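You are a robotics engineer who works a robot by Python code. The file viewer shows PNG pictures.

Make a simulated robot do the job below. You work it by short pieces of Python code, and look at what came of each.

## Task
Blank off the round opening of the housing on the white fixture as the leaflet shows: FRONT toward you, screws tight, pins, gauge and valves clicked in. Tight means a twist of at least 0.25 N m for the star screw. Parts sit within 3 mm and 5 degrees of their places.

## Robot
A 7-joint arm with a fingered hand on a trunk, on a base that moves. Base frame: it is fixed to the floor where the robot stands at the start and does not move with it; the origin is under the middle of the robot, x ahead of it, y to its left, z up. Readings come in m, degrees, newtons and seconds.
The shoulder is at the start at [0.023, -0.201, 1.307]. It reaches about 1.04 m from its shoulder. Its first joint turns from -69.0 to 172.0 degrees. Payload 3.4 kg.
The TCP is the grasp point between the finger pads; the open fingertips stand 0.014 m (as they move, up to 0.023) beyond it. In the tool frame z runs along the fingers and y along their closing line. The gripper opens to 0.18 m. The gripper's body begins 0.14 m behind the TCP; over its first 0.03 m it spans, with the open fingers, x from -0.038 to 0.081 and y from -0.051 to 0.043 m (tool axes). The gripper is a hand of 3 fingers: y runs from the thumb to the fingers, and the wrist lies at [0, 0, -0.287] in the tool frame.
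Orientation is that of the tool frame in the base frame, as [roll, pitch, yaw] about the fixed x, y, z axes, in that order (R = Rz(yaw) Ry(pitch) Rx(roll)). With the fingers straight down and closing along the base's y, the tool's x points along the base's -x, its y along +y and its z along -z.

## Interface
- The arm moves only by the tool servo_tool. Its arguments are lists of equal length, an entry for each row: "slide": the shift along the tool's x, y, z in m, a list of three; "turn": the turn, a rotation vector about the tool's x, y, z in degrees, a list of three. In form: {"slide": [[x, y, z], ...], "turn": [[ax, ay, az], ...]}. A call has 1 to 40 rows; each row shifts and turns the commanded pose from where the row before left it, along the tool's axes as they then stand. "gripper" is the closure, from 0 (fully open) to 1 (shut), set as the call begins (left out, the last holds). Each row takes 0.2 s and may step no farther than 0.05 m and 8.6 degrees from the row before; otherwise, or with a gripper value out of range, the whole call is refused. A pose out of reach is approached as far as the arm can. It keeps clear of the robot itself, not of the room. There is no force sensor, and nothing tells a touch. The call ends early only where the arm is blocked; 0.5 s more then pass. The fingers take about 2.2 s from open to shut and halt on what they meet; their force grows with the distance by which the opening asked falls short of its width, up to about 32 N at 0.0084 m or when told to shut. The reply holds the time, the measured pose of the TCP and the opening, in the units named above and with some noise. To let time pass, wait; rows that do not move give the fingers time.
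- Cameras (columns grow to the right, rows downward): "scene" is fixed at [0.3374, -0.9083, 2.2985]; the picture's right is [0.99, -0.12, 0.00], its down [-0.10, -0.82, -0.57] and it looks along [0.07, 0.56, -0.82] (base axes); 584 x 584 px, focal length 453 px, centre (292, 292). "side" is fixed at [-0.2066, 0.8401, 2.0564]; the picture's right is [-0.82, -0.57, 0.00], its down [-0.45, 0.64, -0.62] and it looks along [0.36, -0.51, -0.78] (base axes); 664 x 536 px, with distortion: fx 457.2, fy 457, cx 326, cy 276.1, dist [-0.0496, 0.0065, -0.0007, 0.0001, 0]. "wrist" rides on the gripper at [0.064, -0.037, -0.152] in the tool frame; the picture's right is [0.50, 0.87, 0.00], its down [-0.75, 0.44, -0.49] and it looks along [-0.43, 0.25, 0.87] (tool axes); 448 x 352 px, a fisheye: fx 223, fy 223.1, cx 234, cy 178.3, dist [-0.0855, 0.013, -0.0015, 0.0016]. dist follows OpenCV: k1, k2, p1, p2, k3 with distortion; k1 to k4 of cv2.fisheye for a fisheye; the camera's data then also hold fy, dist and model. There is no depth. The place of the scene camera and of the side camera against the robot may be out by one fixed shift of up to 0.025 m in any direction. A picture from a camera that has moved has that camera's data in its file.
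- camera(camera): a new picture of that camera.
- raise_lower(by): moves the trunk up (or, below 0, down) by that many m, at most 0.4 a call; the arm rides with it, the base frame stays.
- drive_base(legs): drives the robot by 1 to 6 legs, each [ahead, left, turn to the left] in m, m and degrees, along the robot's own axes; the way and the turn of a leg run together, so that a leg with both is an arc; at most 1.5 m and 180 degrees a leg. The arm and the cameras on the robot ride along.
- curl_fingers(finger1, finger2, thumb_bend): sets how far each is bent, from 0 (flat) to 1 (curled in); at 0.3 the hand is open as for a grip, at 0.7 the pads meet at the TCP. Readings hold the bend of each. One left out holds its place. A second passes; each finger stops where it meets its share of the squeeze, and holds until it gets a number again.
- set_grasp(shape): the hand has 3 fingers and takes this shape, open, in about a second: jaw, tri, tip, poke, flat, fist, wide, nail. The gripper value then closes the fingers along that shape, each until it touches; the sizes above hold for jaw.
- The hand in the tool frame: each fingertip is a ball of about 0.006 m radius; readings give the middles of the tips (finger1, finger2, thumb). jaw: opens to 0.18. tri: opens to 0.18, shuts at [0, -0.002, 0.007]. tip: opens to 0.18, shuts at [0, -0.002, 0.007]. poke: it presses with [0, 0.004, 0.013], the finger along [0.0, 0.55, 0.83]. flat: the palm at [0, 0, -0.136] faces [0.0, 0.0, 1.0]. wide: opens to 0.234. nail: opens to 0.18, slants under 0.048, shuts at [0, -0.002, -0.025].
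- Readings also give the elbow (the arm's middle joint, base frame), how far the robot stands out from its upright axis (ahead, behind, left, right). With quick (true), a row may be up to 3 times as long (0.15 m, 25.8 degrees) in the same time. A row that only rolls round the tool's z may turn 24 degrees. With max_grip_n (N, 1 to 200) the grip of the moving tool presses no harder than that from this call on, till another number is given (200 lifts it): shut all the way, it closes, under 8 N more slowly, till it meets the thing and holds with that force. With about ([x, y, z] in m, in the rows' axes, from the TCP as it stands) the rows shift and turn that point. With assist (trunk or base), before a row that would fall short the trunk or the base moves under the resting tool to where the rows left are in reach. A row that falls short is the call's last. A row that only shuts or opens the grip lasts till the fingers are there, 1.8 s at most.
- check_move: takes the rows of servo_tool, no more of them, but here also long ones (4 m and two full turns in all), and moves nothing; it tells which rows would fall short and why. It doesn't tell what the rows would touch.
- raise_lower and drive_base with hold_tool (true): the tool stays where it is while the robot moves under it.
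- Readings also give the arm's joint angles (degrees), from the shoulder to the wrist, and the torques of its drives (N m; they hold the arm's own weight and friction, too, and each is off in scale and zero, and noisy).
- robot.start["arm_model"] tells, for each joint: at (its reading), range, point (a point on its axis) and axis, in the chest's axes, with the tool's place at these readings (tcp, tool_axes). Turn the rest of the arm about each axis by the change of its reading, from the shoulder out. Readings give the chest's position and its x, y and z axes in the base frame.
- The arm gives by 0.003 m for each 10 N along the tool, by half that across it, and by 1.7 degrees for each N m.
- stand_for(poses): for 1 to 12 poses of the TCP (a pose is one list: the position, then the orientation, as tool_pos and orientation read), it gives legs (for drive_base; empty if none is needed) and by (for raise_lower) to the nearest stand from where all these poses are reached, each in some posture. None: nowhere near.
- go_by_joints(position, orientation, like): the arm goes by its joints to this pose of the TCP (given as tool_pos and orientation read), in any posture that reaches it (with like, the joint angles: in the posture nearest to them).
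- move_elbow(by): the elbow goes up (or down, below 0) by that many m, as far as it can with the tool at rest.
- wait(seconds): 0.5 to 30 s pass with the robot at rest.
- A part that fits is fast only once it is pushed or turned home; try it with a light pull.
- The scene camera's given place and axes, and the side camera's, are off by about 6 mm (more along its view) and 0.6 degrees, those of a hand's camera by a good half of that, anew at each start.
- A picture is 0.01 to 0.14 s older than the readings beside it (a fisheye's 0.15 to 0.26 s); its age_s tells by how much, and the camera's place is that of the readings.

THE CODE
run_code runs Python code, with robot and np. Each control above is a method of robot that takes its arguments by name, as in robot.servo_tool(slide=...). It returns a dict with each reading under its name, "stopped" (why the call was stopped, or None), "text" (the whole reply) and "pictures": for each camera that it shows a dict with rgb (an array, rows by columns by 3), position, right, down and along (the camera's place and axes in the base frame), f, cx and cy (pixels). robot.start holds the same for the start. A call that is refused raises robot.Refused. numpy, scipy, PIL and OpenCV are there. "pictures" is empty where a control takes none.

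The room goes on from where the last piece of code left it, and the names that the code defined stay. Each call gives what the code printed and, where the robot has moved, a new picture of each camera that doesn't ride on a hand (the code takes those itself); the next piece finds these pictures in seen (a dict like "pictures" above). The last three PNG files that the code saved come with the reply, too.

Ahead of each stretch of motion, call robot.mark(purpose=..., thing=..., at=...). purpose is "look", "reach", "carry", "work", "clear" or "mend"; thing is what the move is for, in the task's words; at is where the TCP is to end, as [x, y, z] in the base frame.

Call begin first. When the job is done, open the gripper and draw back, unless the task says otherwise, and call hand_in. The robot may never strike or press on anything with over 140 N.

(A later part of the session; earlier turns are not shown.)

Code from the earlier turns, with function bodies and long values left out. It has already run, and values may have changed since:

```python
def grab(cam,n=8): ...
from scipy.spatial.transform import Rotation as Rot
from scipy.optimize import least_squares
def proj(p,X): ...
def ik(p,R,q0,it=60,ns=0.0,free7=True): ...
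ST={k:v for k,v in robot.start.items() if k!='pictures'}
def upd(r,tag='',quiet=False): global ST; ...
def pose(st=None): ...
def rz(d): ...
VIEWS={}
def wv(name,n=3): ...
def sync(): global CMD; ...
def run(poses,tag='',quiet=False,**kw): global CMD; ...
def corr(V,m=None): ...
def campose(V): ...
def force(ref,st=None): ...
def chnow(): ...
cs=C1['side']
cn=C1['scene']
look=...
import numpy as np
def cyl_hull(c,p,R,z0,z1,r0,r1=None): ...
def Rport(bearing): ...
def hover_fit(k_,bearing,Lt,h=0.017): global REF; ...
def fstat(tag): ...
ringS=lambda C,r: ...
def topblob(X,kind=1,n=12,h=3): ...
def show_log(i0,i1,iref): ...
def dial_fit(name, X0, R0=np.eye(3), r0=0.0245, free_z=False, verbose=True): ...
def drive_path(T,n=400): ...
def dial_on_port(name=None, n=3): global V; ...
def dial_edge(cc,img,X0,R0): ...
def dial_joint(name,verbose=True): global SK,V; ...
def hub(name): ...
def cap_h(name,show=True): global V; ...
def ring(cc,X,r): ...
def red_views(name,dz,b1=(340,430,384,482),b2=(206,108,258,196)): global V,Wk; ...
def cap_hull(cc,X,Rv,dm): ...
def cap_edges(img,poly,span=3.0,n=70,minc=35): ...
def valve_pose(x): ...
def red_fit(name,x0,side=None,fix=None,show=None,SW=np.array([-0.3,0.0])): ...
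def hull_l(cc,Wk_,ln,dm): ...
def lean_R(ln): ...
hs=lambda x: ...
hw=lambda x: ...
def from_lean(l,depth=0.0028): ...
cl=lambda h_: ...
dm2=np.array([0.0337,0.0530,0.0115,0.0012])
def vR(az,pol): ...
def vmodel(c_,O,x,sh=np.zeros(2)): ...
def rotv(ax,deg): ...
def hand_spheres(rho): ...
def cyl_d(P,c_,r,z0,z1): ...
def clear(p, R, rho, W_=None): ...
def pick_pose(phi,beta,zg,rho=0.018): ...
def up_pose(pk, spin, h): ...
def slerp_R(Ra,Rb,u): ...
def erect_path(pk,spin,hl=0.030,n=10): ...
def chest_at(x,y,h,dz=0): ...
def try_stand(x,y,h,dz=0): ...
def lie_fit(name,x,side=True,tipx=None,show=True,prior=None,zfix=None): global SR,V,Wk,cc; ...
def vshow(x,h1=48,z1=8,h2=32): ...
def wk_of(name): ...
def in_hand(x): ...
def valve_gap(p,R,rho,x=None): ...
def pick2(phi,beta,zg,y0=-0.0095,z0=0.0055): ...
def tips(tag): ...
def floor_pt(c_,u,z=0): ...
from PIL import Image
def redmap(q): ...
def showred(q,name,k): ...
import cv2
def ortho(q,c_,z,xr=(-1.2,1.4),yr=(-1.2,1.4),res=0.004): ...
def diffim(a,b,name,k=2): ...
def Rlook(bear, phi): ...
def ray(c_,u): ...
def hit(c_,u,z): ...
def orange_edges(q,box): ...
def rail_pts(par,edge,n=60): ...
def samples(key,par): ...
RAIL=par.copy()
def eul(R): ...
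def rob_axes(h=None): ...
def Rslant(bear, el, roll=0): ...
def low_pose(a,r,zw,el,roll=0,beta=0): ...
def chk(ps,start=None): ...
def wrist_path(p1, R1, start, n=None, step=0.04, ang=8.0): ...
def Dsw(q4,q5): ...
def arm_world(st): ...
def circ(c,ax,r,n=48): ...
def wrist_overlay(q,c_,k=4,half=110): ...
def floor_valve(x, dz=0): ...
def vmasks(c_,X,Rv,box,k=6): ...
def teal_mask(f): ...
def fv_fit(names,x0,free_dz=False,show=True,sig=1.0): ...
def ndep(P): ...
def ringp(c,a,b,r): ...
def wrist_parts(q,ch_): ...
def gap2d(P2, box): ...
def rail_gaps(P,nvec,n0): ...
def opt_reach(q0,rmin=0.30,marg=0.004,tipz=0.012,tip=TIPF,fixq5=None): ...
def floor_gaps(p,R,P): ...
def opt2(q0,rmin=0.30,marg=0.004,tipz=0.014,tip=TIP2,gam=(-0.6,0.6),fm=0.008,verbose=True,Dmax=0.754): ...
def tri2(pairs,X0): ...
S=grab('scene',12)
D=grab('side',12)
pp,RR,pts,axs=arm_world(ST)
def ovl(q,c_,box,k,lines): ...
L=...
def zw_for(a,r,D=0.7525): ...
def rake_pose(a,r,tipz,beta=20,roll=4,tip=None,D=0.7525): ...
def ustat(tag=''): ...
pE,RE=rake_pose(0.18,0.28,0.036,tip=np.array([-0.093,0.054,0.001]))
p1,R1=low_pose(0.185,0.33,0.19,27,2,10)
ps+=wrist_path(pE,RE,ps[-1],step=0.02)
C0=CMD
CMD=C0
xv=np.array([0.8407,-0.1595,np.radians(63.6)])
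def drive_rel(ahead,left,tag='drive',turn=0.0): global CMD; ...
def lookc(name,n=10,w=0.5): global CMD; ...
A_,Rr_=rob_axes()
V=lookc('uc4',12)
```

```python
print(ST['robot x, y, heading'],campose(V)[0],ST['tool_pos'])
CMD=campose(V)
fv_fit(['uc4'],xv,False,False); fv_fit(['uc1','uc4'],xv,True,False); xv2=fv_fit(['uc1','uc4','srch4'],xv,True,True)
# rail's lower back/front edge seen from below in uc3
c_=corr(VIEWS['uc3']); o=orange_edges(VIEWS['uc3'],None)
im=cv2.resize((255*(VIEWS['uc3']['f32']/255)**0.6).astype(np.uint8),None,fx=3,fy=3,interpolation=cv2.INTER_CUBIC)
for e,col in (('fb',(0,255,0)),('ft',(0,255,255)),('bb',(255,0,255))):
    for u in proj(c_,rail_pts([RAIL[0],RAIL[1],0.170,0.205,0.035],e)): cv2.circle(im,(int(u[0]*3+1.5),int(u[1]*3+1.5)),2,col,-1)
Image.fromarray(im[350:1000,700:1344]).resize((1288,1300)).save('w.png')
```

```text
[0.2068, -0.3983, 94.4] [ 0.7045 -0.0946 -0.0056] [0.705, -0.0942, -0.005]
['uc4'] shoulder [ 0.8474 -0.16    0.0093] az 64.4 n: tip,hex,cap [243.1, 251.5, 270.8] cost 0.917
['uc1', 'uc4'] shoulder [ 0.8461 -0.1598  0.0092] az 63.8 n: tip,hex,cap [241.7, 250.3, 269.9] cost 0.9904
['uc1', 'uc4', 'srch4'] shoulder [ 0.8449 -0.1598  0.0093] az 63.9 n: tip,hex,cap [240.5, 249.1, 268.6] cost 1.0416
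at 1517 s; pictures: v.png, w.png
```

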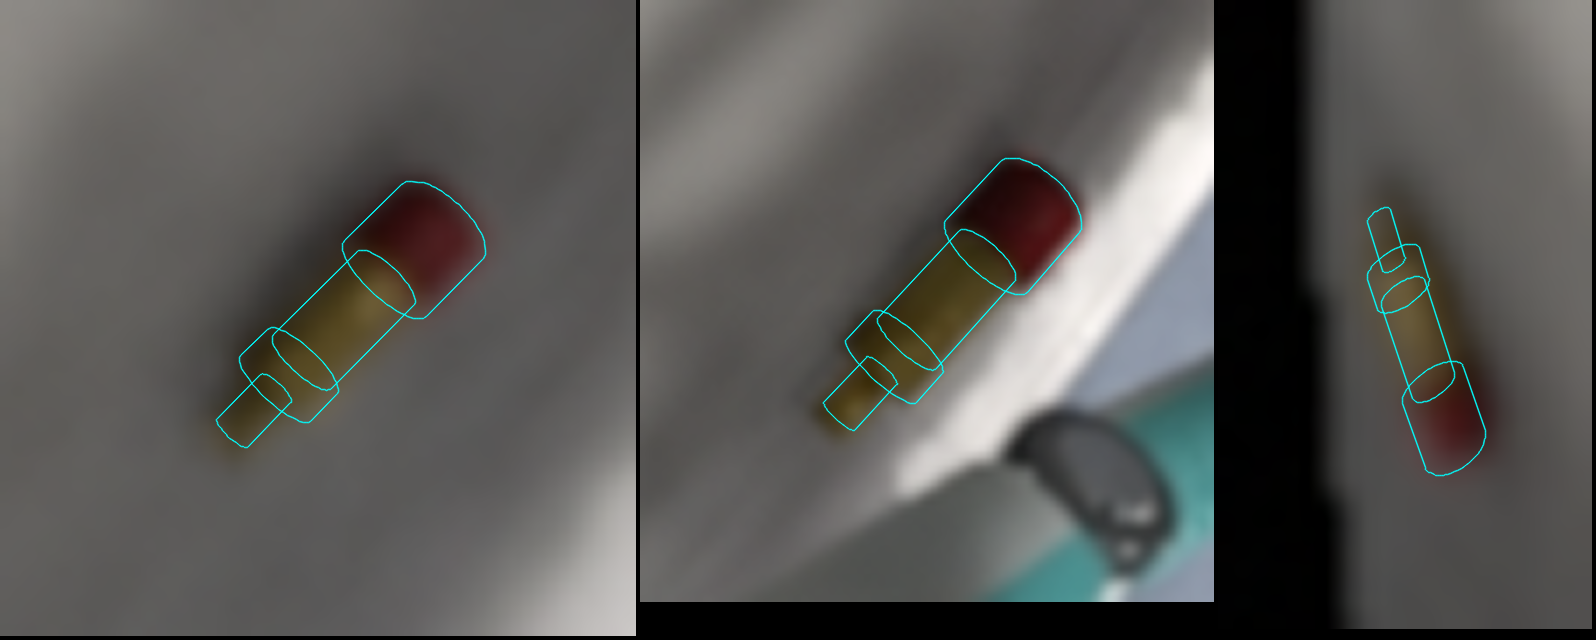

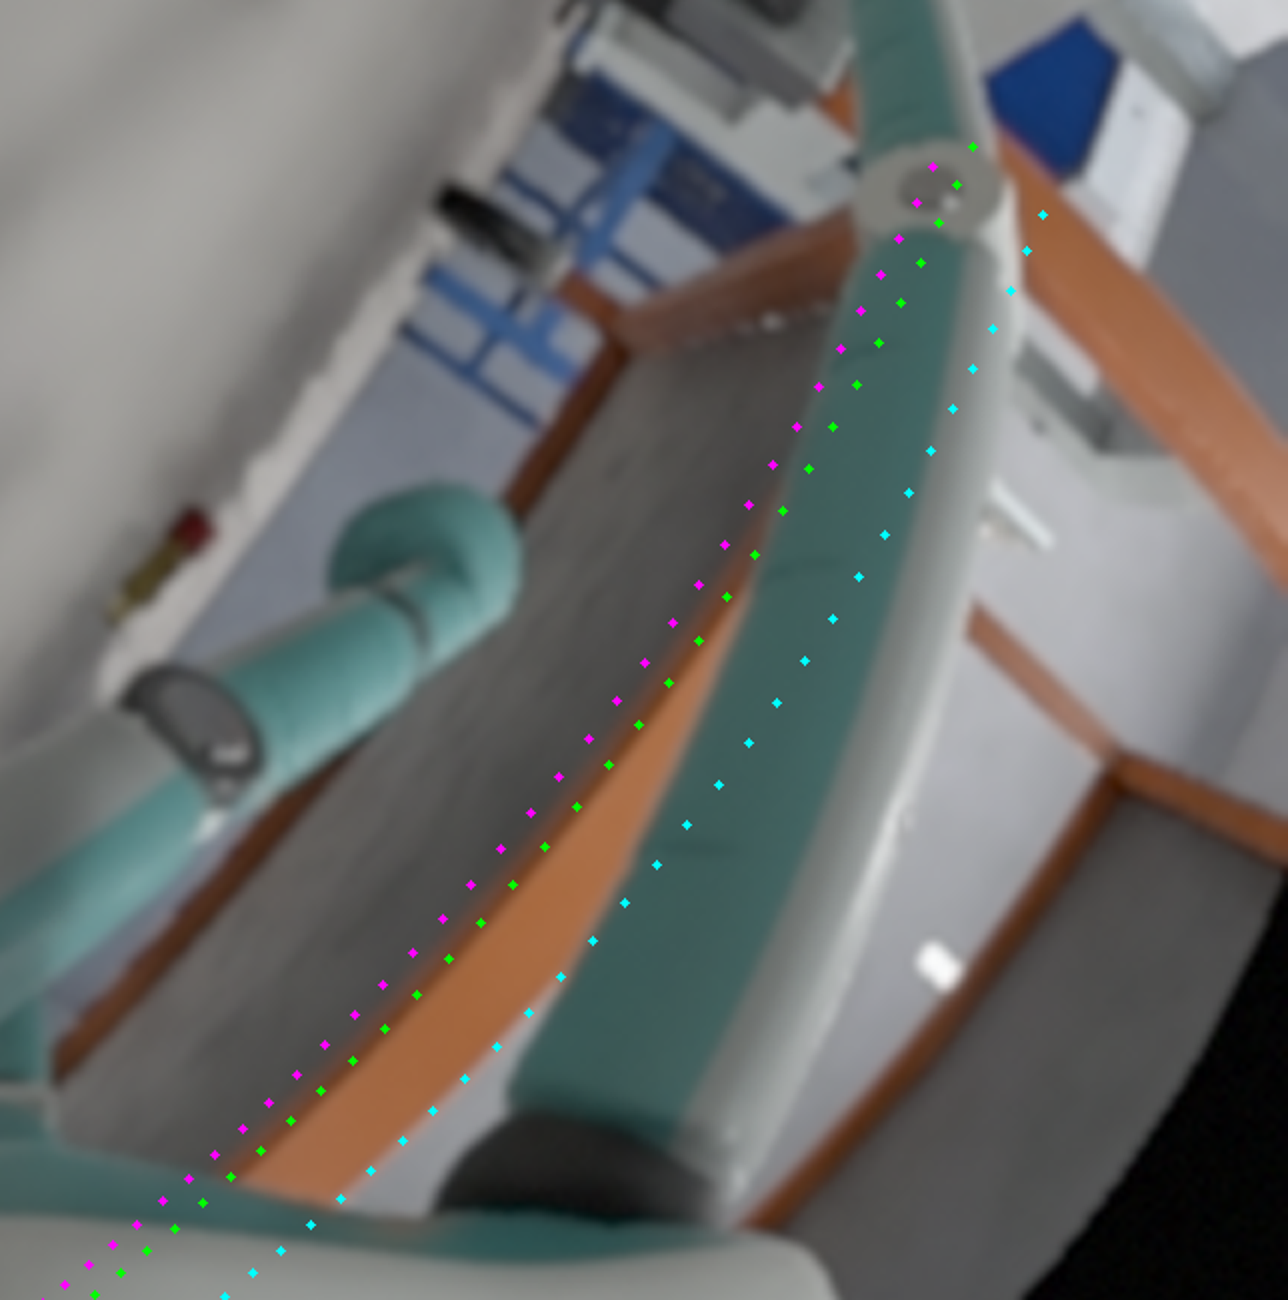

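```python
xv=np.array([0.8465,-0.1599,np.radians(64.1)])
def pred_gaps(p,R,dbase=np.zeros(3)):
    c0,A0=chnow(); ch_=(c0+dbase,A0); qq,e=ik(ch_[1].T@(p-ch_[0]),ch_[1].T@R,np.array(ST['joint angles']),it=100)
    p_,R_,w,pts,P=wrist_parts(qq,ch_); P={k:v+(p-p_) for k,v in P.items()}; al=np.radians(RAIL[1]); nv=np.array([np.cos(al),np.sin(al)]); t2=p+R@np.array(ST['fingertips'][1])
    print('tip',t2.round(4),'n',round(ndep(t2)*1e3,1),'e',round(e,4),qq.round(),{k:round(v*1e3) for k,v in rail_gaps(P,nv,nv@[RAIL[0],-0.13]).items()},{k:round(v*1e3) for k,v in floor_gaps(p,R,P).items()})
A_,Rr_=rob_axes(); db=-0.004*A_+0.080*Rr_
pred_gaps(CMD[0]+db,CMD[1],db)
for r,tz in ((0.28,0.028),(0.29,0.028),(0.29,0.014),(0.295,0.014)):
    p,R=rake_pose(0.18,r,tz); pred_gaps(p+db,R,db)
```

```text
tip [ 0.8478 -0.1703  0.0347] n 249.3 e 0.0 [ 29.   6.   0.  20.  81.  51. -12.] {'body': 12, 'fore': 19, 'tube': 35, 'palm': 38, 'flange': 31} {'cam': 22, 'palm': 22, 'f1': 51, 'thumb': 23}
tip [ 0.8412 -0.1709  0.028 ] n 242.6 e 0.0 [ 26.   4.   8.  27.  76.  47. -16.] {'body': 12, 'fore': 21, 'tube': 37, 'palm': 40, 'flange': 32} {'cam': 20, 'palm': 21, 'f1': 45, 'thumb': 21}
tip [ 0.8507 -0.1703  0.028 ] n 252.1 e 0.0 [ 26.   5.   8.  27.  76.  46. -16.] {'body': 5, 'fore': 11, 'tube': 29, 'palm': 39, 'flange': 31} {'cam': 21, 'palm': 22, 'f1': 45, 'thumb': 21}
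tip [ 0.8453 -0.1728  0.014 ] n 246.5 e 0.0 [ 26.   5.   9.  27.  77.  43. -17.] {'body': 5, 'fore': 10, 'tube': 28, 'palm': 45, 'flange': 34} {'cam': 16, 'palm': 17, 'f1': 31, 'thumb': 15}
tip [ 0.85   -0.1725  0.014 ] n 251.3 e 0.0 [ 26.   5.   9.  27.  77.  43. -17.] {'body': 1, 'fore': 5, 'tube': 25, 'palm': 44, 'flange': 34} {'cam': 17, 'palm': 17, 'f1': 31, 'thumb': 16}
at 1517 s; pictures: none, as the robot has not moved
```

```python
pp,RR,pts,axs=arm_world(ST); w=pp-RR[:,2]*0.287; pm,Rm=CMD; wm=pm-Rm[:,2]*0.287
print('model w',w.round(4),'meas w',wm.round(4),'shoulder',pts[1].round(4),'D',np.linalg.norm(w-pts[1]).round(4),np.linalg.norm(wm-pts[1]).round(4))
SH=pts[1]+(wm-w); A_,Rr_=rob_axes()
def wpose(da,dr,tipz,beta=20,roll=4,D=0.7545,sh=None):
    # wrist da ahead of and dr to the right of the shoulder
    sh=SH if sh is None else sh; A_,Rr_=rob_axes(); w=sh+A_*da+Rr_*dr-np.array([0,0,np.sqrt(D**2-da**2-dr**2)]); tip=np.array(ST['fingertips'][1]); h=ST['robot x, y, heading'][2]
    from scipy.optimize import brentq
    el=brentq(lambda el:(w+Rslant(h-90+beta,el,roll)@(tip+[0,0,0.287]))[2]-tipz,5,60); R=Rslant(h-90+beta,el,roll)
    return w+R[:,2]*0.287,R
print('now da,dr',(wm-SH)@A_,(wm-SH)@Rr_)
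for dr in (0.03,0.04,0.05,0.06,0.07):
    for D_ in (0.7545,0.758):
        p,R=wpose(-0.01,dr,0.03,D=D_); ps=wrist_path(p,R,CMD,step=0.008); print(dr,D_,round((p-R[:,2]*0.287)[2],4),len(ps),chk(ps)[:200])
for dr,dd in ((0.07,0.1),(0.07,0.104),(0.06,0.112)):
  for be,ro in ((20,4),(20,0),(23,0),(20,-4)):
    db=Rr_*dd; p,R=wpose(-0.01,dr,0.014,be,ro); print(dr,dd,be,ro,end=' '); pred_gaps(p+db,R,db)
```

```text
model w [ 0.4716 -0.1975  0.1376] meas w [ 0.4762 -0.1978  0.1343] shoulder [ 0.386  -0.2002  0.8836] D 0.7509 0.7547
now da,dr -0.0038639686007266843 0.08556263495000077
0.03 0.7545 0.1265 8 would fall short: row 5, 6, 7 (row 5: the arm would meet the robot's body; short by 0.009 m and 0.0 degrees; no clear posture reaches the last pose from here; it does with the tool turned by [-6.0, 14
0.03 0.758 0.123 8 would fall short: row 3, 4, 5, 6, 7, 8 (row 3: the arm would meet the robot's body; short by 0.005 m and 0.0 degrees; no clear posture reaches the last pose from here; it does with the tool turned by 
0.04 0.7545 0.127 7 would fall short: row 5, 6, 7 (row 5: the arm would meet the robot's body; short by 0.008 m and 0.0 degrees; no clear posture reaches the last pose from here; it does with the tool turned by [-6.0, 14
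0.04 0.758 0.1235 7 would fall short: row 3, 4, 5, 6 (row 3: the arm would meet the robot's body; short by 0.005 m and 0.0 degrees; no clear posture reaches the last pose from here; it does with the tool turned by [-6.0,
0.05 0.7545 0.1276 6 would fall short: row 5, 6 (row 5: the arm would meet the robot's body; short by 0.007 m and 0.0 degrees; no clear posture reaches the last pose from here; it does with the tool turned by [-6.0, 14.0,
0.05 0.758 0.124 6 would fall short: row 4, 5, 6 (row 4: the arm would meet the robot's body; short by 0.006 m and 0.0 degrees; no clear posture reaches the last pose from here; it does with the tool turned by [-11.0, 2
0.06 0.7545 0.1283 5 would fall short: row 5 (row 5: the arm would meet the robot's body; short by 0.004 m and 0.0 degrees; no clear posture reaches the last pose from here; it does with the tool turned by [-6.0, 14.0, 1.
0.06 0.758 0.1248 5 would fall short: row 4 (row 4: the arm is stretched; short by 0.008 m and 0.0 degrees; no clear posture reaches the last pose from here; it does with the tool turned by [-11.0, 28.0, 2.0] degrees abo
0.07 0.7545 0.1292 4 every row is in reach
0.07 0.758 0.1256 2 every row is in reach
0.07 0.1 20 4 tip [ 0.8468 -0.1744  0.014 ] n 248.0 e 0.0063 [31.  6. -9. 15. 88. 51. -9.] {'body': 16, 'fore': 16, 'tube': 29, 'palm': 50, 'flange': 40} {'cam': 11, 'palm': 11, 'f1': 31, 'thumb': 11}
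0.07 0.1 20 0 tip [ 0.8465 -0.1707  0.014 ] n 247.9 e 0.0065 [ 26.   7.  -7.  25.  91.  49. -20.] {'body': 13, 'fore': 12, 'tube': 24, 'palm': 52, 'flange': 42} {'cam': 6, 'palm': 9, 'f1': 19, 'thumb': 9}
0.07 0.1 23 0 tip [ 0.8447 -0.1558  0.014 ] n 247.2 e 0.0072 [ 25.   7. -10.  27.  91.  49. -21.] {'body': 13, 'fore': 13, 'tube': 26, 'palm': 52, 'flange': 42} {'cam': 6, 'palm': 9, 'f1': 19, 'thumb': 9}
0.07 0.1 20 -4 tip [ 0.8461 -0.1665  0.014 ] n 247.8 e 0.007 [ 26.   7.  -7.  26.  91.  48. -25.] {'body': 13, 'fore': 11, 'tube': 23, 'palm': 54, 'flange': 43} {'cam': 0, 'palm': 7, 'f1': 7, 'thumb': 6}
0.07 0.104 20 4 tip [ 0.8508 -0.1741  0.014 ] n 252.0 e 0.0063 [31.  6. -9. 15. 88. 51. -9.] {'body': 13, 'fore': 12, 'tube': 25, 'palm': 50, 'flange': 40} {'cam': 11, 'palm': 11, 'f1': 31, 'thumb': 11}
0.07 0.104 20 0 tip [ 0.8505 -0.1704  0.014 ] n 251.9 e 0.0065 [ 26.   7.  -7.  25.  91.  49. -20.] {'body': 10, 'fore': 8, 'tube': 20, 'palm': 52, 'flange': 42} {'cam': 6, 'palm': 9, 'f1': 19, 'thumb': 9}
0.07 0.104 23 0 tip [ 0.8487 -0.1555  0.014 ] n 251.2 e 0.0072 [ 25.   7. -10.  27.  91.  49. -21.] {'body': 11, 'fore': 9, 'tube': 22, 'palm': 52, 'flange': 42} {'cam': 6, 'palm': 9, 'f1': 19, 'thumb': 9}
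0.07 0.104 20 -4 tip [ 0.8501 -0.1662  0.014 ] n 251.8 e 0.007 [ 26.   7.  -7.  26.  91.  48. -25.] {'body': 10, 'fore': 7, 'tube': 19, 'palm': 54, 'flange': 43} {'cam': 0, 'palm': 7, 'f1': 7, 'thumb': 6}
0.06 0.112 20 4 tip [ 0.8492 -0.1741  0.014 ] n 250.3 e 0.0064 [ 31.   5. -10.  15.  88.  52.  -9.] {'body': 15, 'fore': 14, 'tube': 26, 'palm': 50, 'flange': 41} {'cam': 11, 'palm': 11, 'f1': 31, 'thumb': 11}
0.06 0.112 20 0 tip [ 0.8488 -0.1704  0.014 ] n 250.3 e 0.0056 [ 27.   6.  -8.  23.  90.  50. -18.] {'body': 13, 'fore': 10, 'tube': 22, 'palm': 52, 'flange': 42} {'cam': 5, 'palm': 9, 'f1': 19, 'thumb': 8}
0.06 0.112 23 0 tip [ 0.8471 -0.1555  0.014 ] n 249.5 e 0.0063 [ 31.   5. -12.  15.  88.  51. -13.] {'body': 15, 'fore': 16, 'tube': 29, 'palm': 52, 'flange': 42} {'cam': 5, 'palm': 9, 'f1': 19, 'thumb': 8}
0.06 0.112 20 -4 tip [ 0.8484 -0.1662  0.014 ] n 250.1 e 0.0069 [ 31.   5.  -9.  14.  88.  50. -17.] {'body': 16, 'fore': 13, 'tube': 26, 'palm': 54, 'flange': 43} {'cam': 0, 'palm': 7, 'f1': 7, 'thumb': 6}
at 1517 s; pictures: scene, side
```

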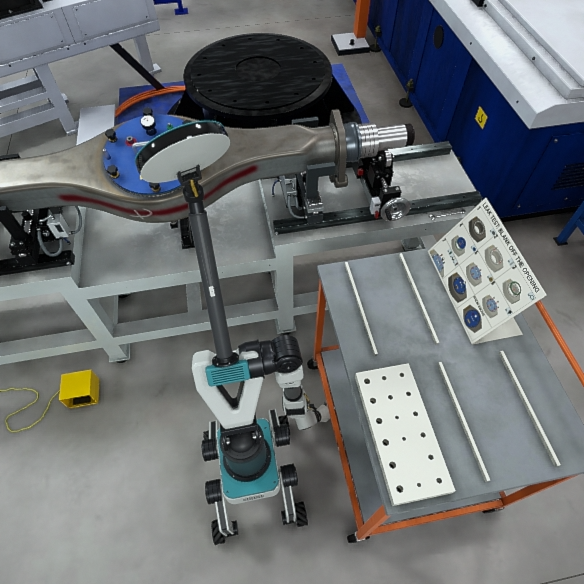

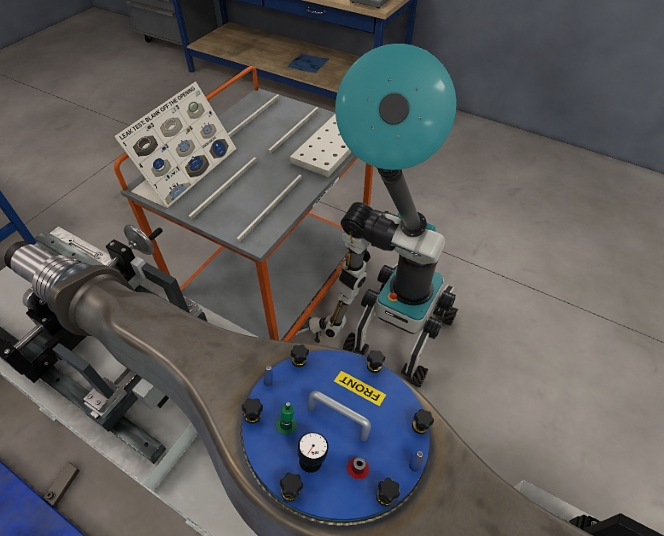

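```python
def vcoord(P,x=None):
    X,Rv=floor_valve(xv if x is None else x); v=Rv[:,2].copy(); v[2]=0; v/=np.linalg.norm(v); m_=np.array([v[1],-v[0],0]); d=np.array(P)-X
    return np.round([d@v*1e3,d@m_*1e3,P[2]*1e3],1)
def vpoint(s,m,z,x=None):
    X,Rv=floor_valve(xv if x is None else x); v=Rv[:,2].copy(); v[2]=0; v/=np.linalg.norm(v); m_=np.array([v[1],-v[0],0]); P=X+v*s*1e-3+m_*m*1e-3; P[2]=z*1e-3; return P
p,R=wpose(-0.01,0.072,0.031,20,5,D=0.7535); pL,RL_=wpose(-0.01,0.072,0.013,20,5,D=0.7535)
B=vpoint(-6,12,13); db=B-(pL+RL_@np.array(ST['fingertips'][1])); print(B,ndep(B),db@A_,db@Rr_)
pred_gaps(p+db,R,db); pred_gaps(pL+db,RL_,db)
robot.mark(purpose='mend',thing='fallen red valve',at=list(map(float,p+db)))
run(wrist_path(p,R,CMD,step=0.008),'stretch',quiet=True)
V=lookc('uc5',6); ustat('stretch'); print((campose(V)[0]-CMD[0])*1e3); REF=dict(ST)
```

```text
[ 0.8547 -0.1705  0.013 ] 0.2560697325880111 0.004447804311346176 0.1069919552411685
tip [ 0.8612 -0.1676  0.031 ] n 262.8 e 0.0072 [ 23.   8.  -8.  31.  92.  54. -17.] {'body': 4, 'fore': 2, 'tube': 14, 'palm': 42, 'flange': 35} {'cam': 20, 'palm': 19, 'f1': 51, 'thumb': 20}
tip [ 0.8547 -0.1705  0.013 ] n 256.1 e 0.0076 [ 23.   7.  -6.  31.  93.  50. -18.] {'body': 4, 'fore': 1, 'tube': 13, 'palm': 49, 'flange': 39} {'cam': 13, 'palm': 12, 'f1': 33, 'thumb': 12}
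stretch f2 [ 0.7546 -0.1804  0.0309] n 155.5 f1 z 0.063 thumb z 0.071 wrist [ 0.4629 -0.2053  0.1304] n_w -137.2 cmd err [-0.4 -0.5 -0.4] [-0.2  0.   0.1]
    rail {'body': 82, 'fore': 113, 'tube': 128, 'palm': 57, 'flange': 70} floor {'cam': 19, 'palm': 20, 'f1': 50, 'thumb': 20} q [27.0, 3.0, 6.0, 24.0, 74.0, 52.0, -12.0] tau [-1.13, 1.09, -1.07, 2.19, -0.58, 0.77, 0.19] f2 tool [-0.0937, 0.0538, 0.0027]
[ 1.1468  0.4459 -0.2969]
at 1519 s; pictures: scene, side
```

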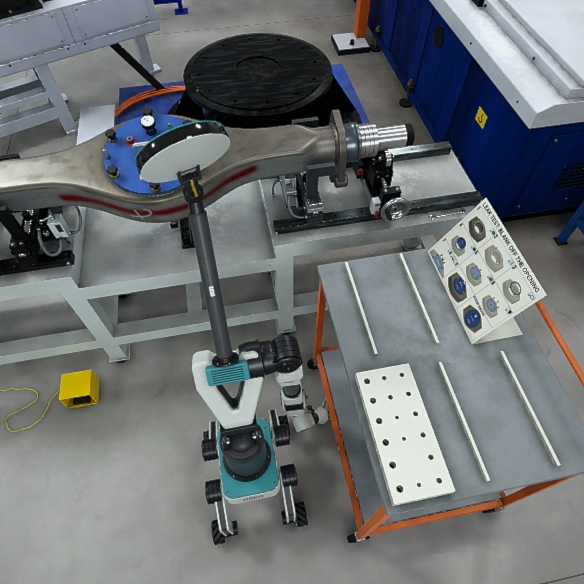

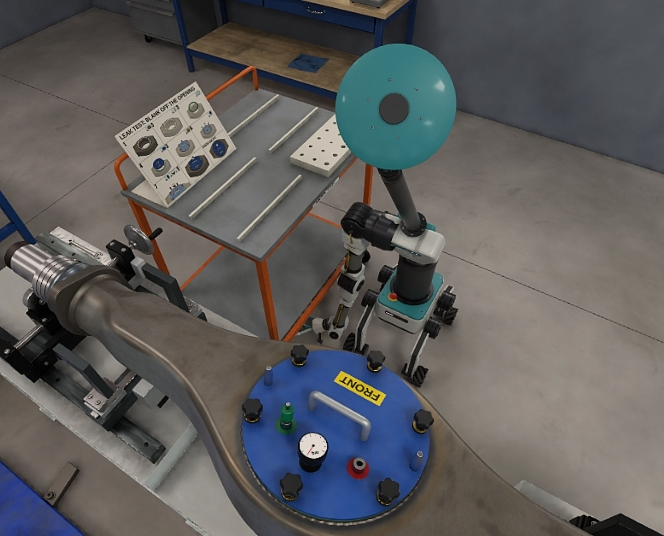

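```python
def gaps_shift(db):
    p,R=campose(V); _,_,w,pts,P=wrist_parts(np.array(ST['joint angles']),chnow()); al=np.radians(RAIL[1]); nv=np.array([np.cos(al),np.sin(al)]); w2=p-R[:,2]*0.287
    return {k:round(v*1e3) for k,v in rail_gaps({k:v+(w2-w)+db for k,v in P.items()},nv,nv@[RAIL[0],-0.13]).items()}
for d in (0.1,0.104,0.108): print(d,gaps_shift(Rr_*d))
drive_rel(0.004,-0.101,'in2')
V=look('uc6',12); ustat('in2'); print('F',force(REF)[:3], 'ball in valve coords',vcoord(CMD[0]+CMD[1]@np.array(ST['fingertips'][1])))
Image.fromarray((255*(V['f32']/255)**0.6).astype(np.uint8)[130:330,130:330]).resize((1000,1000),Image.LANCZOS).save('w.png')
fv_fit(['uc6'],xv,False,True)
```

```text
0.1 {'body': 10, 'fore': 12, 'tube': 27, 'palm': 41, 'flange': 35}
0.104 {'body': 7, 'fore': 8, 'tube': 23, 'palm': 41, 'flange': 35}
0.108 {'body': 5, 'fore': 4, 'tube': 19, 'palm': 41, 'flange': 35}
in2 stopped None base [0.3053, -0.3939, 94.3]
in2 f2 [ 0.8561 -0.17    0.0303] n 257.6 f1 z 0.062 thumb z 0.07 wrist [ 0.5643 -0.1949  0.1293] n_w -35.3 cmd err [ 0.8 -0.1  1.2] [0.  0.  0.2]
    rail {'body': 9, 'fore': 9, 'tube': 21, 'palm': 42, 'flange': 36} floor {'cam': 18, 'palm': 19, 'f1': 50, 'thumb': 19} q [26.0, 7.0, -10.0, 26.0, 92.0, 55.0, -14.0] tau [-0.73, 2.02, -1.2, 1.36, -0.54, 0.74, 0.23] f2 tool [-0.0937, 0.0538, 0.0027]
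F [-1.49 -0.16  1.1 ] ball in valve coords [-5.3 12.1 29.2]
['uc6'] shoulder [ 0.8392 -0.1585  0.0093] az 62.6 n: tip,hex,cap [234.7, 243.6, 263.9] cost 2.4334
at 1522 s; pictures: scene, side, w.png, v.png
```

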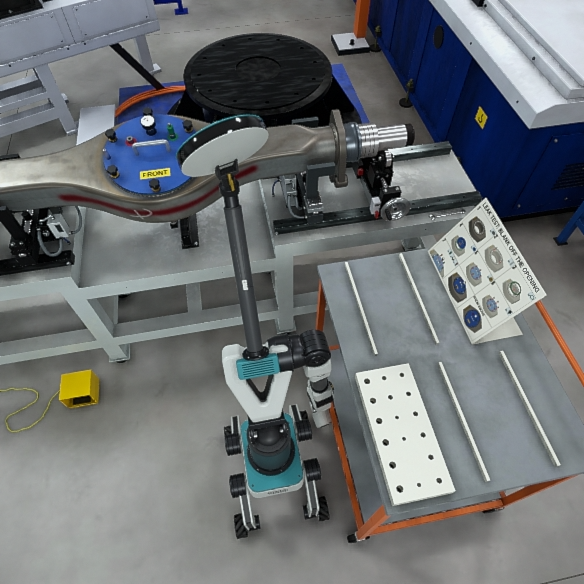

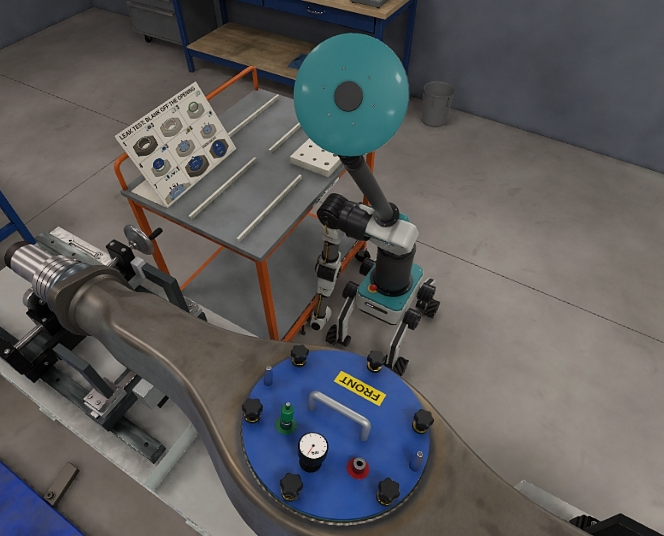

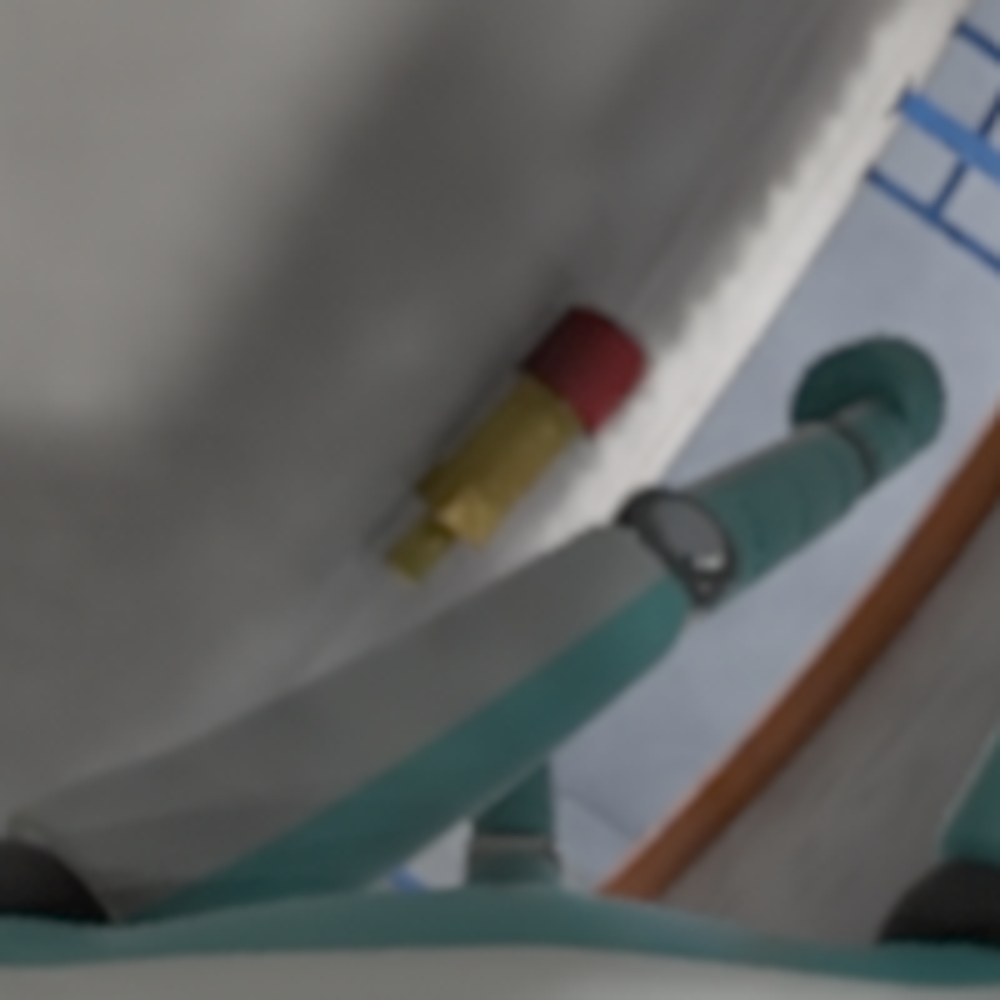

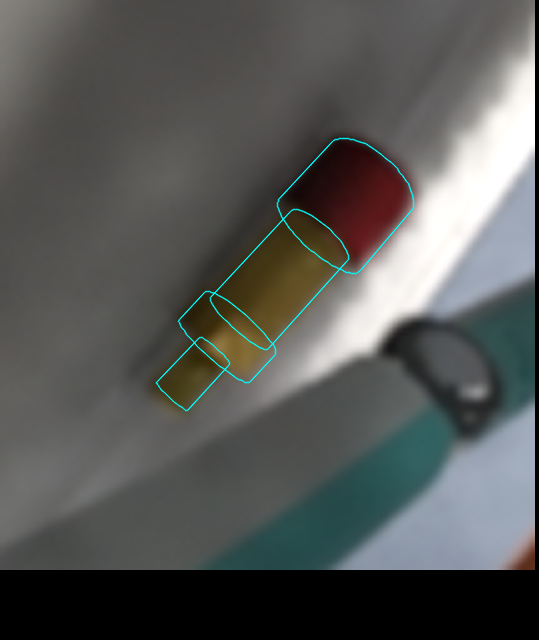

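```python
def fv_multi(names,x0,sig=1.0,zs=0.0012,show=False):
    dat=[]
    for nme in names:
        Vv=VIEWS[nme]; c_=corr(Vv); X,Rv=floor_valve(x0); u=proj(c_,X+Rv[:,2]*np.array([[-0.03],[0.07]])); dist=np.linalg.norm(X-c_['position']); pad=int(0.022*223/dist)+4
        box=(max(int(u[:,0].min())-pad,0),max(int(u[:,1].min())-pad,0),min(int(u[:,0].max())+pad,448),min(int(u[:,1].max())+pad,352))
        f=Vv['f32'][box[1]:box[3],box[0]:box[2]]; sm=f.sum(2)+40
        dat.append((c_,box,np.stack([(f[...,0]-f[...,1])/sm,(f[...,1]-f[...,2])/sm],-1),(~teal_mask(f))&(f.sum(2)>25),dist))
    def res(x):
        r=[]
        for i,(c_,box,Y,ok,dist) in enumerate(dat):
            X,Rv=floor_valve(x,x[3+i])
            M=[cv2.GaussianBlur(m,(0,0),sig) for m in vmasks(c_,X,Rv,box)]; B=np.c_[M[0][ok],M[1][ok],np.ones(ok.sum())]
            r.append((B@np.linalg.lstsq(B,Y[ok],rcond=None)[0]-Y[ok]).ravel()*dist/0.2)
        return np.concatenate(r+[x[3:]/zs*0.3])
    x=np.r_[x0[:3],np.zeros(len(dat))]; sc=np.r_[0.001,0.001,0.03,np.full(len(dat),0.001)]
    jc=lambda y:np.array([(res((y+e*0.4)*sc)-res((y-e*0.4)*sc))/0.8 for e in np.eye(len(y))]).T
    s=least_squares(lambda y:res(y*sc),x/sc,jac=jc,max_nfev=40); x=s.x*sc; X,Rv=floor_valve(x)
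    print(names,'shoulder',X.round(4),'az',np.degrees(x[2]).round(1),'dz',(x[3:]*1e3).round(1),'n: tip,hex,cap',[round(float(ndep(X+Rv[:,2]*s_))*1e3,1) for s_ in (-0.013,0.004,0.043)])
    return x
for nm in (['uc6'],['uc4','uc6'],['uc5','uc6'],['uc1','uc2','uc4','uc5','uc6']):
    x_=fv_multi(nm,xv); print('    ball',vcoord(CMD[0]+CMD[1]@np.array(ST['fingertips'][1]),x_))
```

```text
['uc6'] shoulder [ 0.8439 -0.1592  0.0093] az 63.5 dz [-0.7] n: tip,hex,cap [239.5, 248.2, 268.0]
    ball [-4.7 14.8 29.2]
['uc4', 'uc6'] shoulder [ 0.8464 -0.1597  0.0093] az 64.1 dz [-0.1 -0.9] n: tip,hex,cap [242.1, 250.6, 270.0]
    ball [-5.5 12.3 29.2]
['uc5', 'uc6'] shoulder [ 0.8445 -0.1591  0.0093] az 64.1 dz [ 0.7 -0.7] n: tip,hex,cap [240.2, 248.7, 268.2]
    ball [-5.2 14.3 29.2]
['uc1', 'uc2', 'uc4', 'uc5', 'uc6'] shoulder [ 0.8443 -0.1591  0.0093] az 63.8 dz [ 0.  -1.4  0.1  0.7 -0.7] n: tip,hex,cap [240.0, 248.6, 268.3]
    ball [-5.  14.4 29.2]
at 1522 s; pictures: none, as the robot has not moved
```

```python
xv=np.array([0.8448,-0.1593,np.radians(63.9)])
def ball(c=None): c=CMD if c is None else c; return c[0]+c[1]@np.array(ST['fingertips'][1])
def ball_pose(B,zw=None,c=None,dbeta=0,droll=0):
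    # keep the wrist's height, pitch the hand so that finger 2's tip is at B
    p,R=CMD if c is None else c; tip=np.array(ST['fingertips'][1])+[0,0,0.287]; w=p-R[:,2]*0.287; zw=w[2] if zw is None else zw
    R=rz(dbeta)@R@rz(droll); ax=np.cross([0,0,1.],R[:,2])
    from scipy.optimize import brentq
    a=brentq(lambda a:zw+(rotv(ax,a)@R@tip)[2]-B[2],-20,20); R1=rotv(ax,a)@R; w1=B-R1@tip
    return w1+R1[:,2]*0.287,R1
B0=ball(); ps=[ball_pose(vpoint(-5.5,13,24)),ball_pose(vpoint(-6,12.5,18)),ball_pose(vpoint(-6,12.2,14))]
print([(ndep(p-R[:,2]*0.287)*1e3).round(1) for p,R in ps],floor_gaps(ps[-1][0],ps[-1][1],{'palm':np.zeros((1,3))}))
robot.mark(purpose='mend',thing='fallen red valve',at=list(map(float,ps[-1][0])))
REF=dict(ST); run(ps,'behind',quiet=True)
V=lookc('uc7',12); ustat('behind'); print('F',force(REF)[:3],'ball',vcoord(ball(campose(V))))
def crop(V,name='w.png',box=(130,130,330,330),g=0.6,k=5):
    Image.fromarray(cv2.resize((255*(V['f32']/255)**g).astype(np.uint8)[box[1]:box[3],box[0]:box[2]],None,fx=k,fy=k,interpolation=cv2.INTER_CUBIC)).save(name)
crop(V); x_=fv_multi(['uc7'],xv)
```

```text
[np.float64(-35.6), np.float64(-34.1), np.float64(-32.8)] {'cam': np.float64(0.011889104019711699), 'palm': np.float64(0.0), 'f1': np.float64(0.033060445885876144), 'thumb': np.float64(0.011001576632483362)}
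behind f2 [ 0.8533 -0.169   0.0152] n 254.9 f1 z 0.047 thumb z 0.055 wrist [ 0.5671 -0.1912  0.13  ] n_w -32.2 cmd err [0.  0.9 1.4] [0.  0.1 0.1]
    rail {'body': 7, 'fore': 5, 'tube': 18, 'palm': 47, 'flange': 38} floor {'cam': 14, 'palm': 14, 'f1': 35, 'thumb': 13} q [26.0, 7.0, -8.0, 24.0, 90.0, 51.0, -14.0] tau [-0.77, 2.09, -1.15, 1.51, -0.54, 0.75, 0.19] f2 tool [-0.0937, 0.0538, 0.0027]
F [-0.05 -0.05  0.07] ball [-5.  12.4 15.1]
['uc7'] shoulder [ 0.8582 -0.1585  0.0093] az 62.8 dz [-1.1] n: tip,hex,cap [253.7, 262.5, 282.8]
at 1523 s; pictures: scene, side, w.png
```

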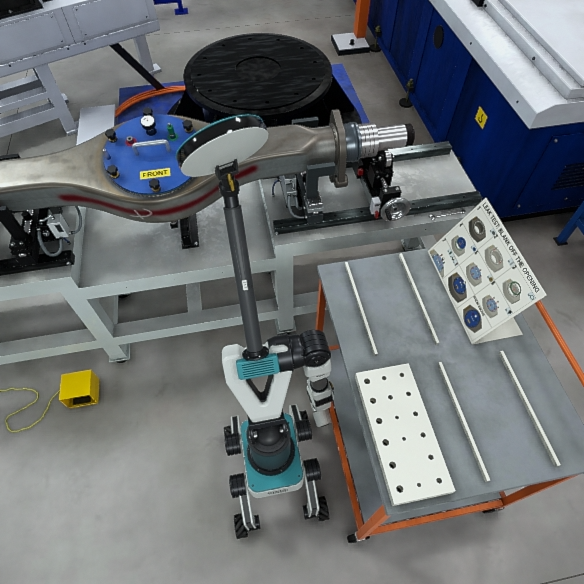

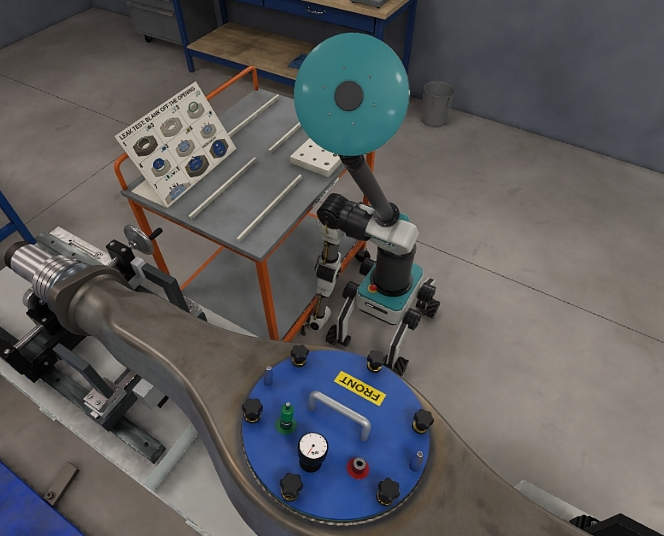

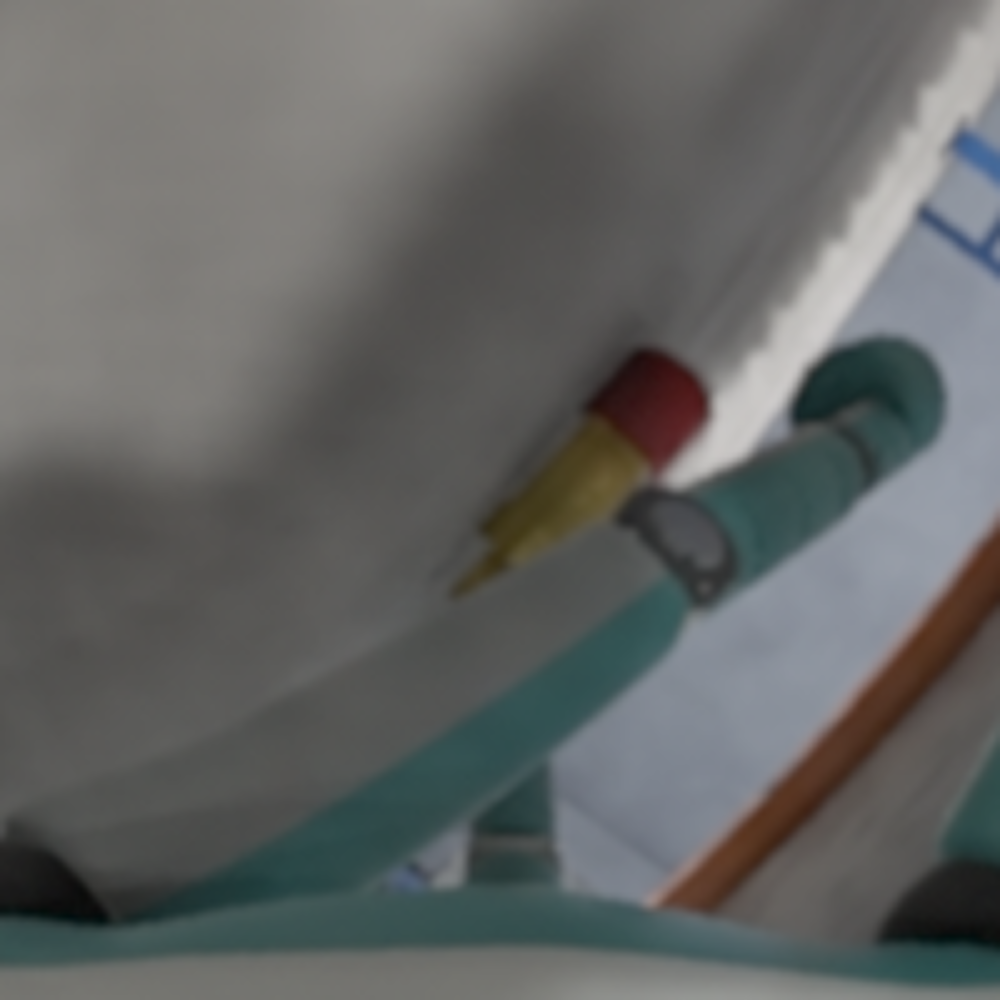

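```python
TH=np.zeros((352,448),np.uint8); cv2.fillPoly(TH,[np.array([(128,293),(200,261),(253,231),(254,227),(268,225),(288,213),(287,200),(310,194),(322,208),(448,352),(100,352)],np.int32)],1)
_tm=teal_mask
def fv_multi(names,x0,sig=1.0,zs=0.0012,thumb=True,quiet=False):
    dat=[]
    for nme in names:
        Vv=VIEWS[nme]; c_=corr(Vv); X,Rv=floor_valve(x0); u=proj(c_,X+Rv[:,2]*np.array([[-0.03],[0.07]])); dist=np.linalg.norm(X-c_['position']); pad=int(0.022*223/dist)+4
        box=(max(int(u[:,0].min())-pad,0),max(int(u[:,1].min())-pad,0),min(int(u[:,0].max())+pad,448),min(int(u[:,1].max())+pad,352))
        f=Vv['f32'][box[1]:box[3],box[0]:box[2]]; sm=f.sum(2)+40; ok=(~teal_mask(f))&(f.sum(2)>25)
        if thumb: ok&=TH[box[1]:box[3],box[0]:box[2]]==0
        dat.append((c_,box,np.stack([(f[...,0]-f[...,1])/sm,(f[...,1]-f[...,2])/sm],-1),ok,dist))
    def res(x):
        r=[]
        for i,(c_,box,Y,ok,dist) in enumerate(dat):
            X,Rv=floor_valve(x,x[3+i])
            M=[cv2.GaussianBlur(m,(0,0),sig) for m in vmasks(c_,X,Rv,box)]; B=np.c_[M[0][ok],M[1][ok],np.ones(ok.sum())]
            r.append((B@np.linalg.lstsq(B,Y[ok],rcond=None)[0]-Y[ok]).ravel()*dist/0.2)
        return np.concatenate(r+[x[3:]/zs*0.3])
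    x=np.r_[x0[:3],np.zeros(len(dat))]; sc=np.r_[0.001,0.001,0.03,np.full(len(dat),0.001)]
    jc=lambda y:np.array([(res((y+e*0.4)*sc)-res((y-e*0.4)*sc))/0.8 for e in np.eye(len(y))]).T
    s=least_squares(lambda y:res(y*sc),x/sc,jac=jc,max_nfev=40); x=s.x*sc; X,Rv=floor_valve(x)
    if not quiet: print(names,'shoulder',X.round(4),'az',np.degrees(x[2]).round(1),'dz',(x[3:]*1e3).round(1),'n: tip,hex,cap',[round(float(ndep(X+Rv[:,2]*s_))*1e3,1) for s_ in (-0.013,0.004,0.043)],'cost',round(s.cost,2))
    return x
def vover(V,x,dz=0,name='w.png',box=(130,130,330,330),k=5,g=0.6):
    c_=corr(V); X,Rv=floor_valve(x,dz); im=cv2.resize((255*(V['f32']/255)**g).astype(np.uint8)[box[1]:box[3],box[0]:box[2]],None,fx=k,fy=k,interpolation=cv2.INTER_CUBIC)
    for P in [cap_hull(c_,X,Rv,dm2),cyl_hull(c_,X,Rv,0.008,0.0337,0.0080),cyl_hull(c_,X,Rv,0,0.008,0.0097),cyl_hull(c_,X,Rv,-0.013,0,0.0042)]:
        cv2.polylines(im,[((P-box[:2]+0.5)*k).round().astype(np.int32)],True,(0,255,255),1,cv2.LINE_AA)
    p,R=campose(V)
    for t_ in V['st']['fingertips']:
        b=p+R@np.array(t_); u=(proj(c_,b)[0]-box[:2]+0.5)*k; cv2.circle(im,(int(u[0]),int(u[1])),int(0.006*223/np.linalg.norm(b-c_['position'])*k),(255,255,0),1,cv2.LINE_AA)
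    Image.fromarray(im).save(name)
x_=fv_multi(['uc7'],xv); x6=fv_multi(['uc6'],xv); vover(V,xv)
```

```text
['uc7'] shoulder [ 0.8568 -0.1593  0.0093] az 67.0 dz [-0.5] n: tip,hex,cap [253.1, 260.8, 278.5] cost 0.83
['uc6'] shoulder [ 0.8447 -0.1593  0.0093] az 63.8 dz [-0.8] n: tip,hex,cap [240.3, 248.9, 268.5] cost 1.68
at 1523 s; pictures: w.png
```

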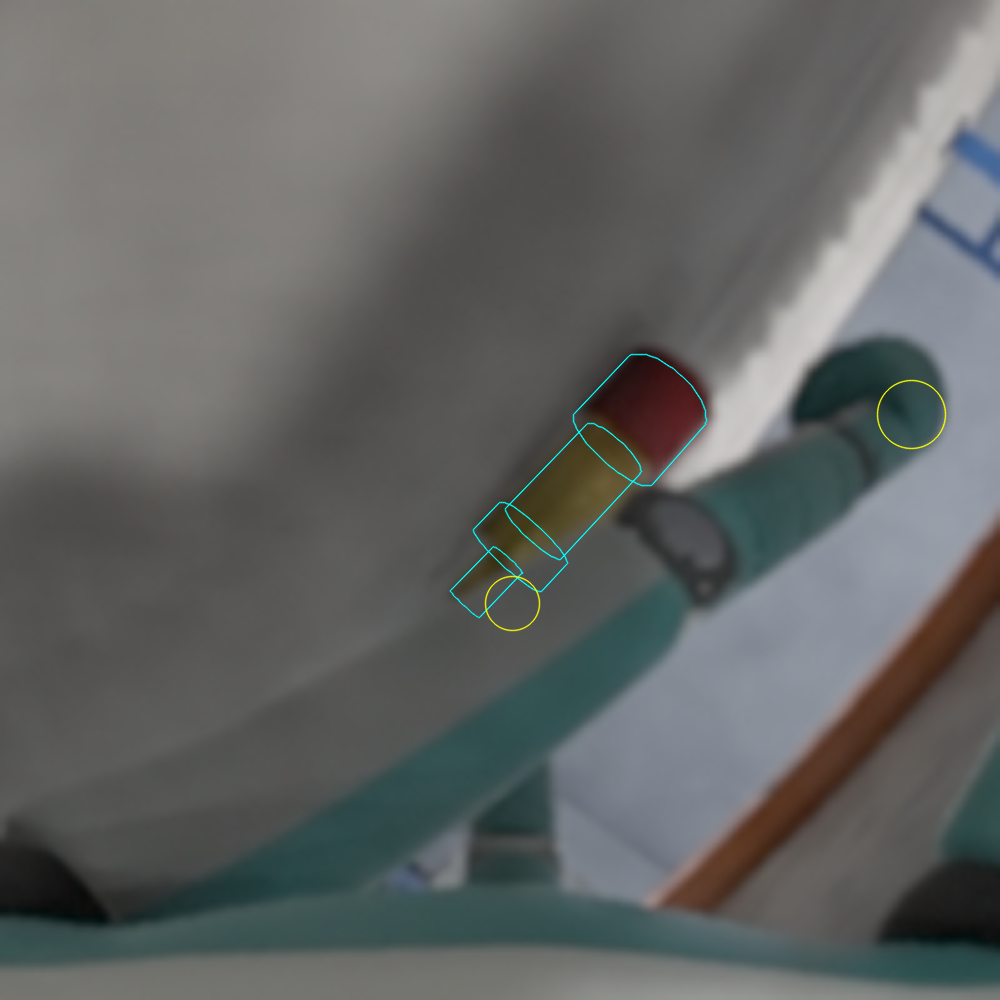

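```python
V=wv('uc7',24)
for nm in ('uc6','uc7'):
    for zs in (0.0005,0.0012,0.01): fv_multi([nm],xv,zs=zs)
    Vv=VIEWS[nm]; print(campose(Vv)[0].round(4),Vv['position'].round(4))
a=VIEWS['uc6']; b=VIEWS['uc7']
def patch(Vv,x):
    # rectify about the valve's predicted place, facing the camera
    c_=corr(Vv); X,Rv=floor_valve(x); M=X+Rv[:,2]*0.02; d=M-c_['position']; d/=np.linalg.norm(d); e1=np.cross([0,0,1.],d); e1/=np.linalg.norm(e1); e2=np.cross(d,e1)
    U,Vg_=np.meshgrid(np.arange(0.05,-0.05,-1e-4),np.arange(0.025,-0.02,-1e-4)); P=M+U.reshape(-1,1)*e1+Vg_.reshape(-1,1)*e2; u=proj(c_,P)
    im=cv2.remap((255*(Vv['f32']/255)**0.6).astype(np.uint8),u[:,0].reshape(U.shape).astype(np.float32),u[:,1].reshape(U.shape).astype(np.float32),cv2.INTER_CUBIC)
    for k in range(0,1000,100): im[:,k]=im[:,k]//2+100
    for k in range(50,450,100): im[k]=im[k]//2+100
    return im
Image.fromarray(np.vstack([patch(a,xv),patch(b,xv)])).save('w.png')
```

```text
['uc6'] shoulder [ 0.8417 -0.1589  0.0093] az 63.0 dz [-0.4] n: tip,hex,cap [237.3, 246.0, 266.1] cost 1.73
['uc6'] shoulder [ 0.8447 -0.1593  0.0093] az 63.8 dz [-0.8] n: tip,hex,cap [240.3, 248.9, 268.5] cost 1.68
['uc6'] shoulder [ 0.8452 -0.1593  0.0093] az 63.4 dz [-0.9] n: tip,hex,cap [240.8, 249.5, 269.3] cost 1.66
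[ 0.7927 -0.0908 -0.0098] [ 0.63   -0.0909  0.0357]
['uc7'] shoulder [ 0.8549 -0.1591  0.0093] az 66.7 dz [-0.2] n: tip,hex,cap [251.1, 258.9, 276.8] cost 0.86
['uc7'] shoulder [ 0.8567 -0.1593  0.0093] az 67.1 dz [-0.5] n: tip,hex,cap [253.0, 260.7, 278.4] cost 0.84
['uc7'] shoulder [ 0.8575 -0.1593  0.0093] az 66.7 dz [-0.6] n: tip,hex,cap [253.8, 261.6, 279.5] cost 0.83
[ 0.7893 -0.0909 -0.0223] [ 0.6292 -0.09    0.0315]
at 1523 s; pictures: w.png
```

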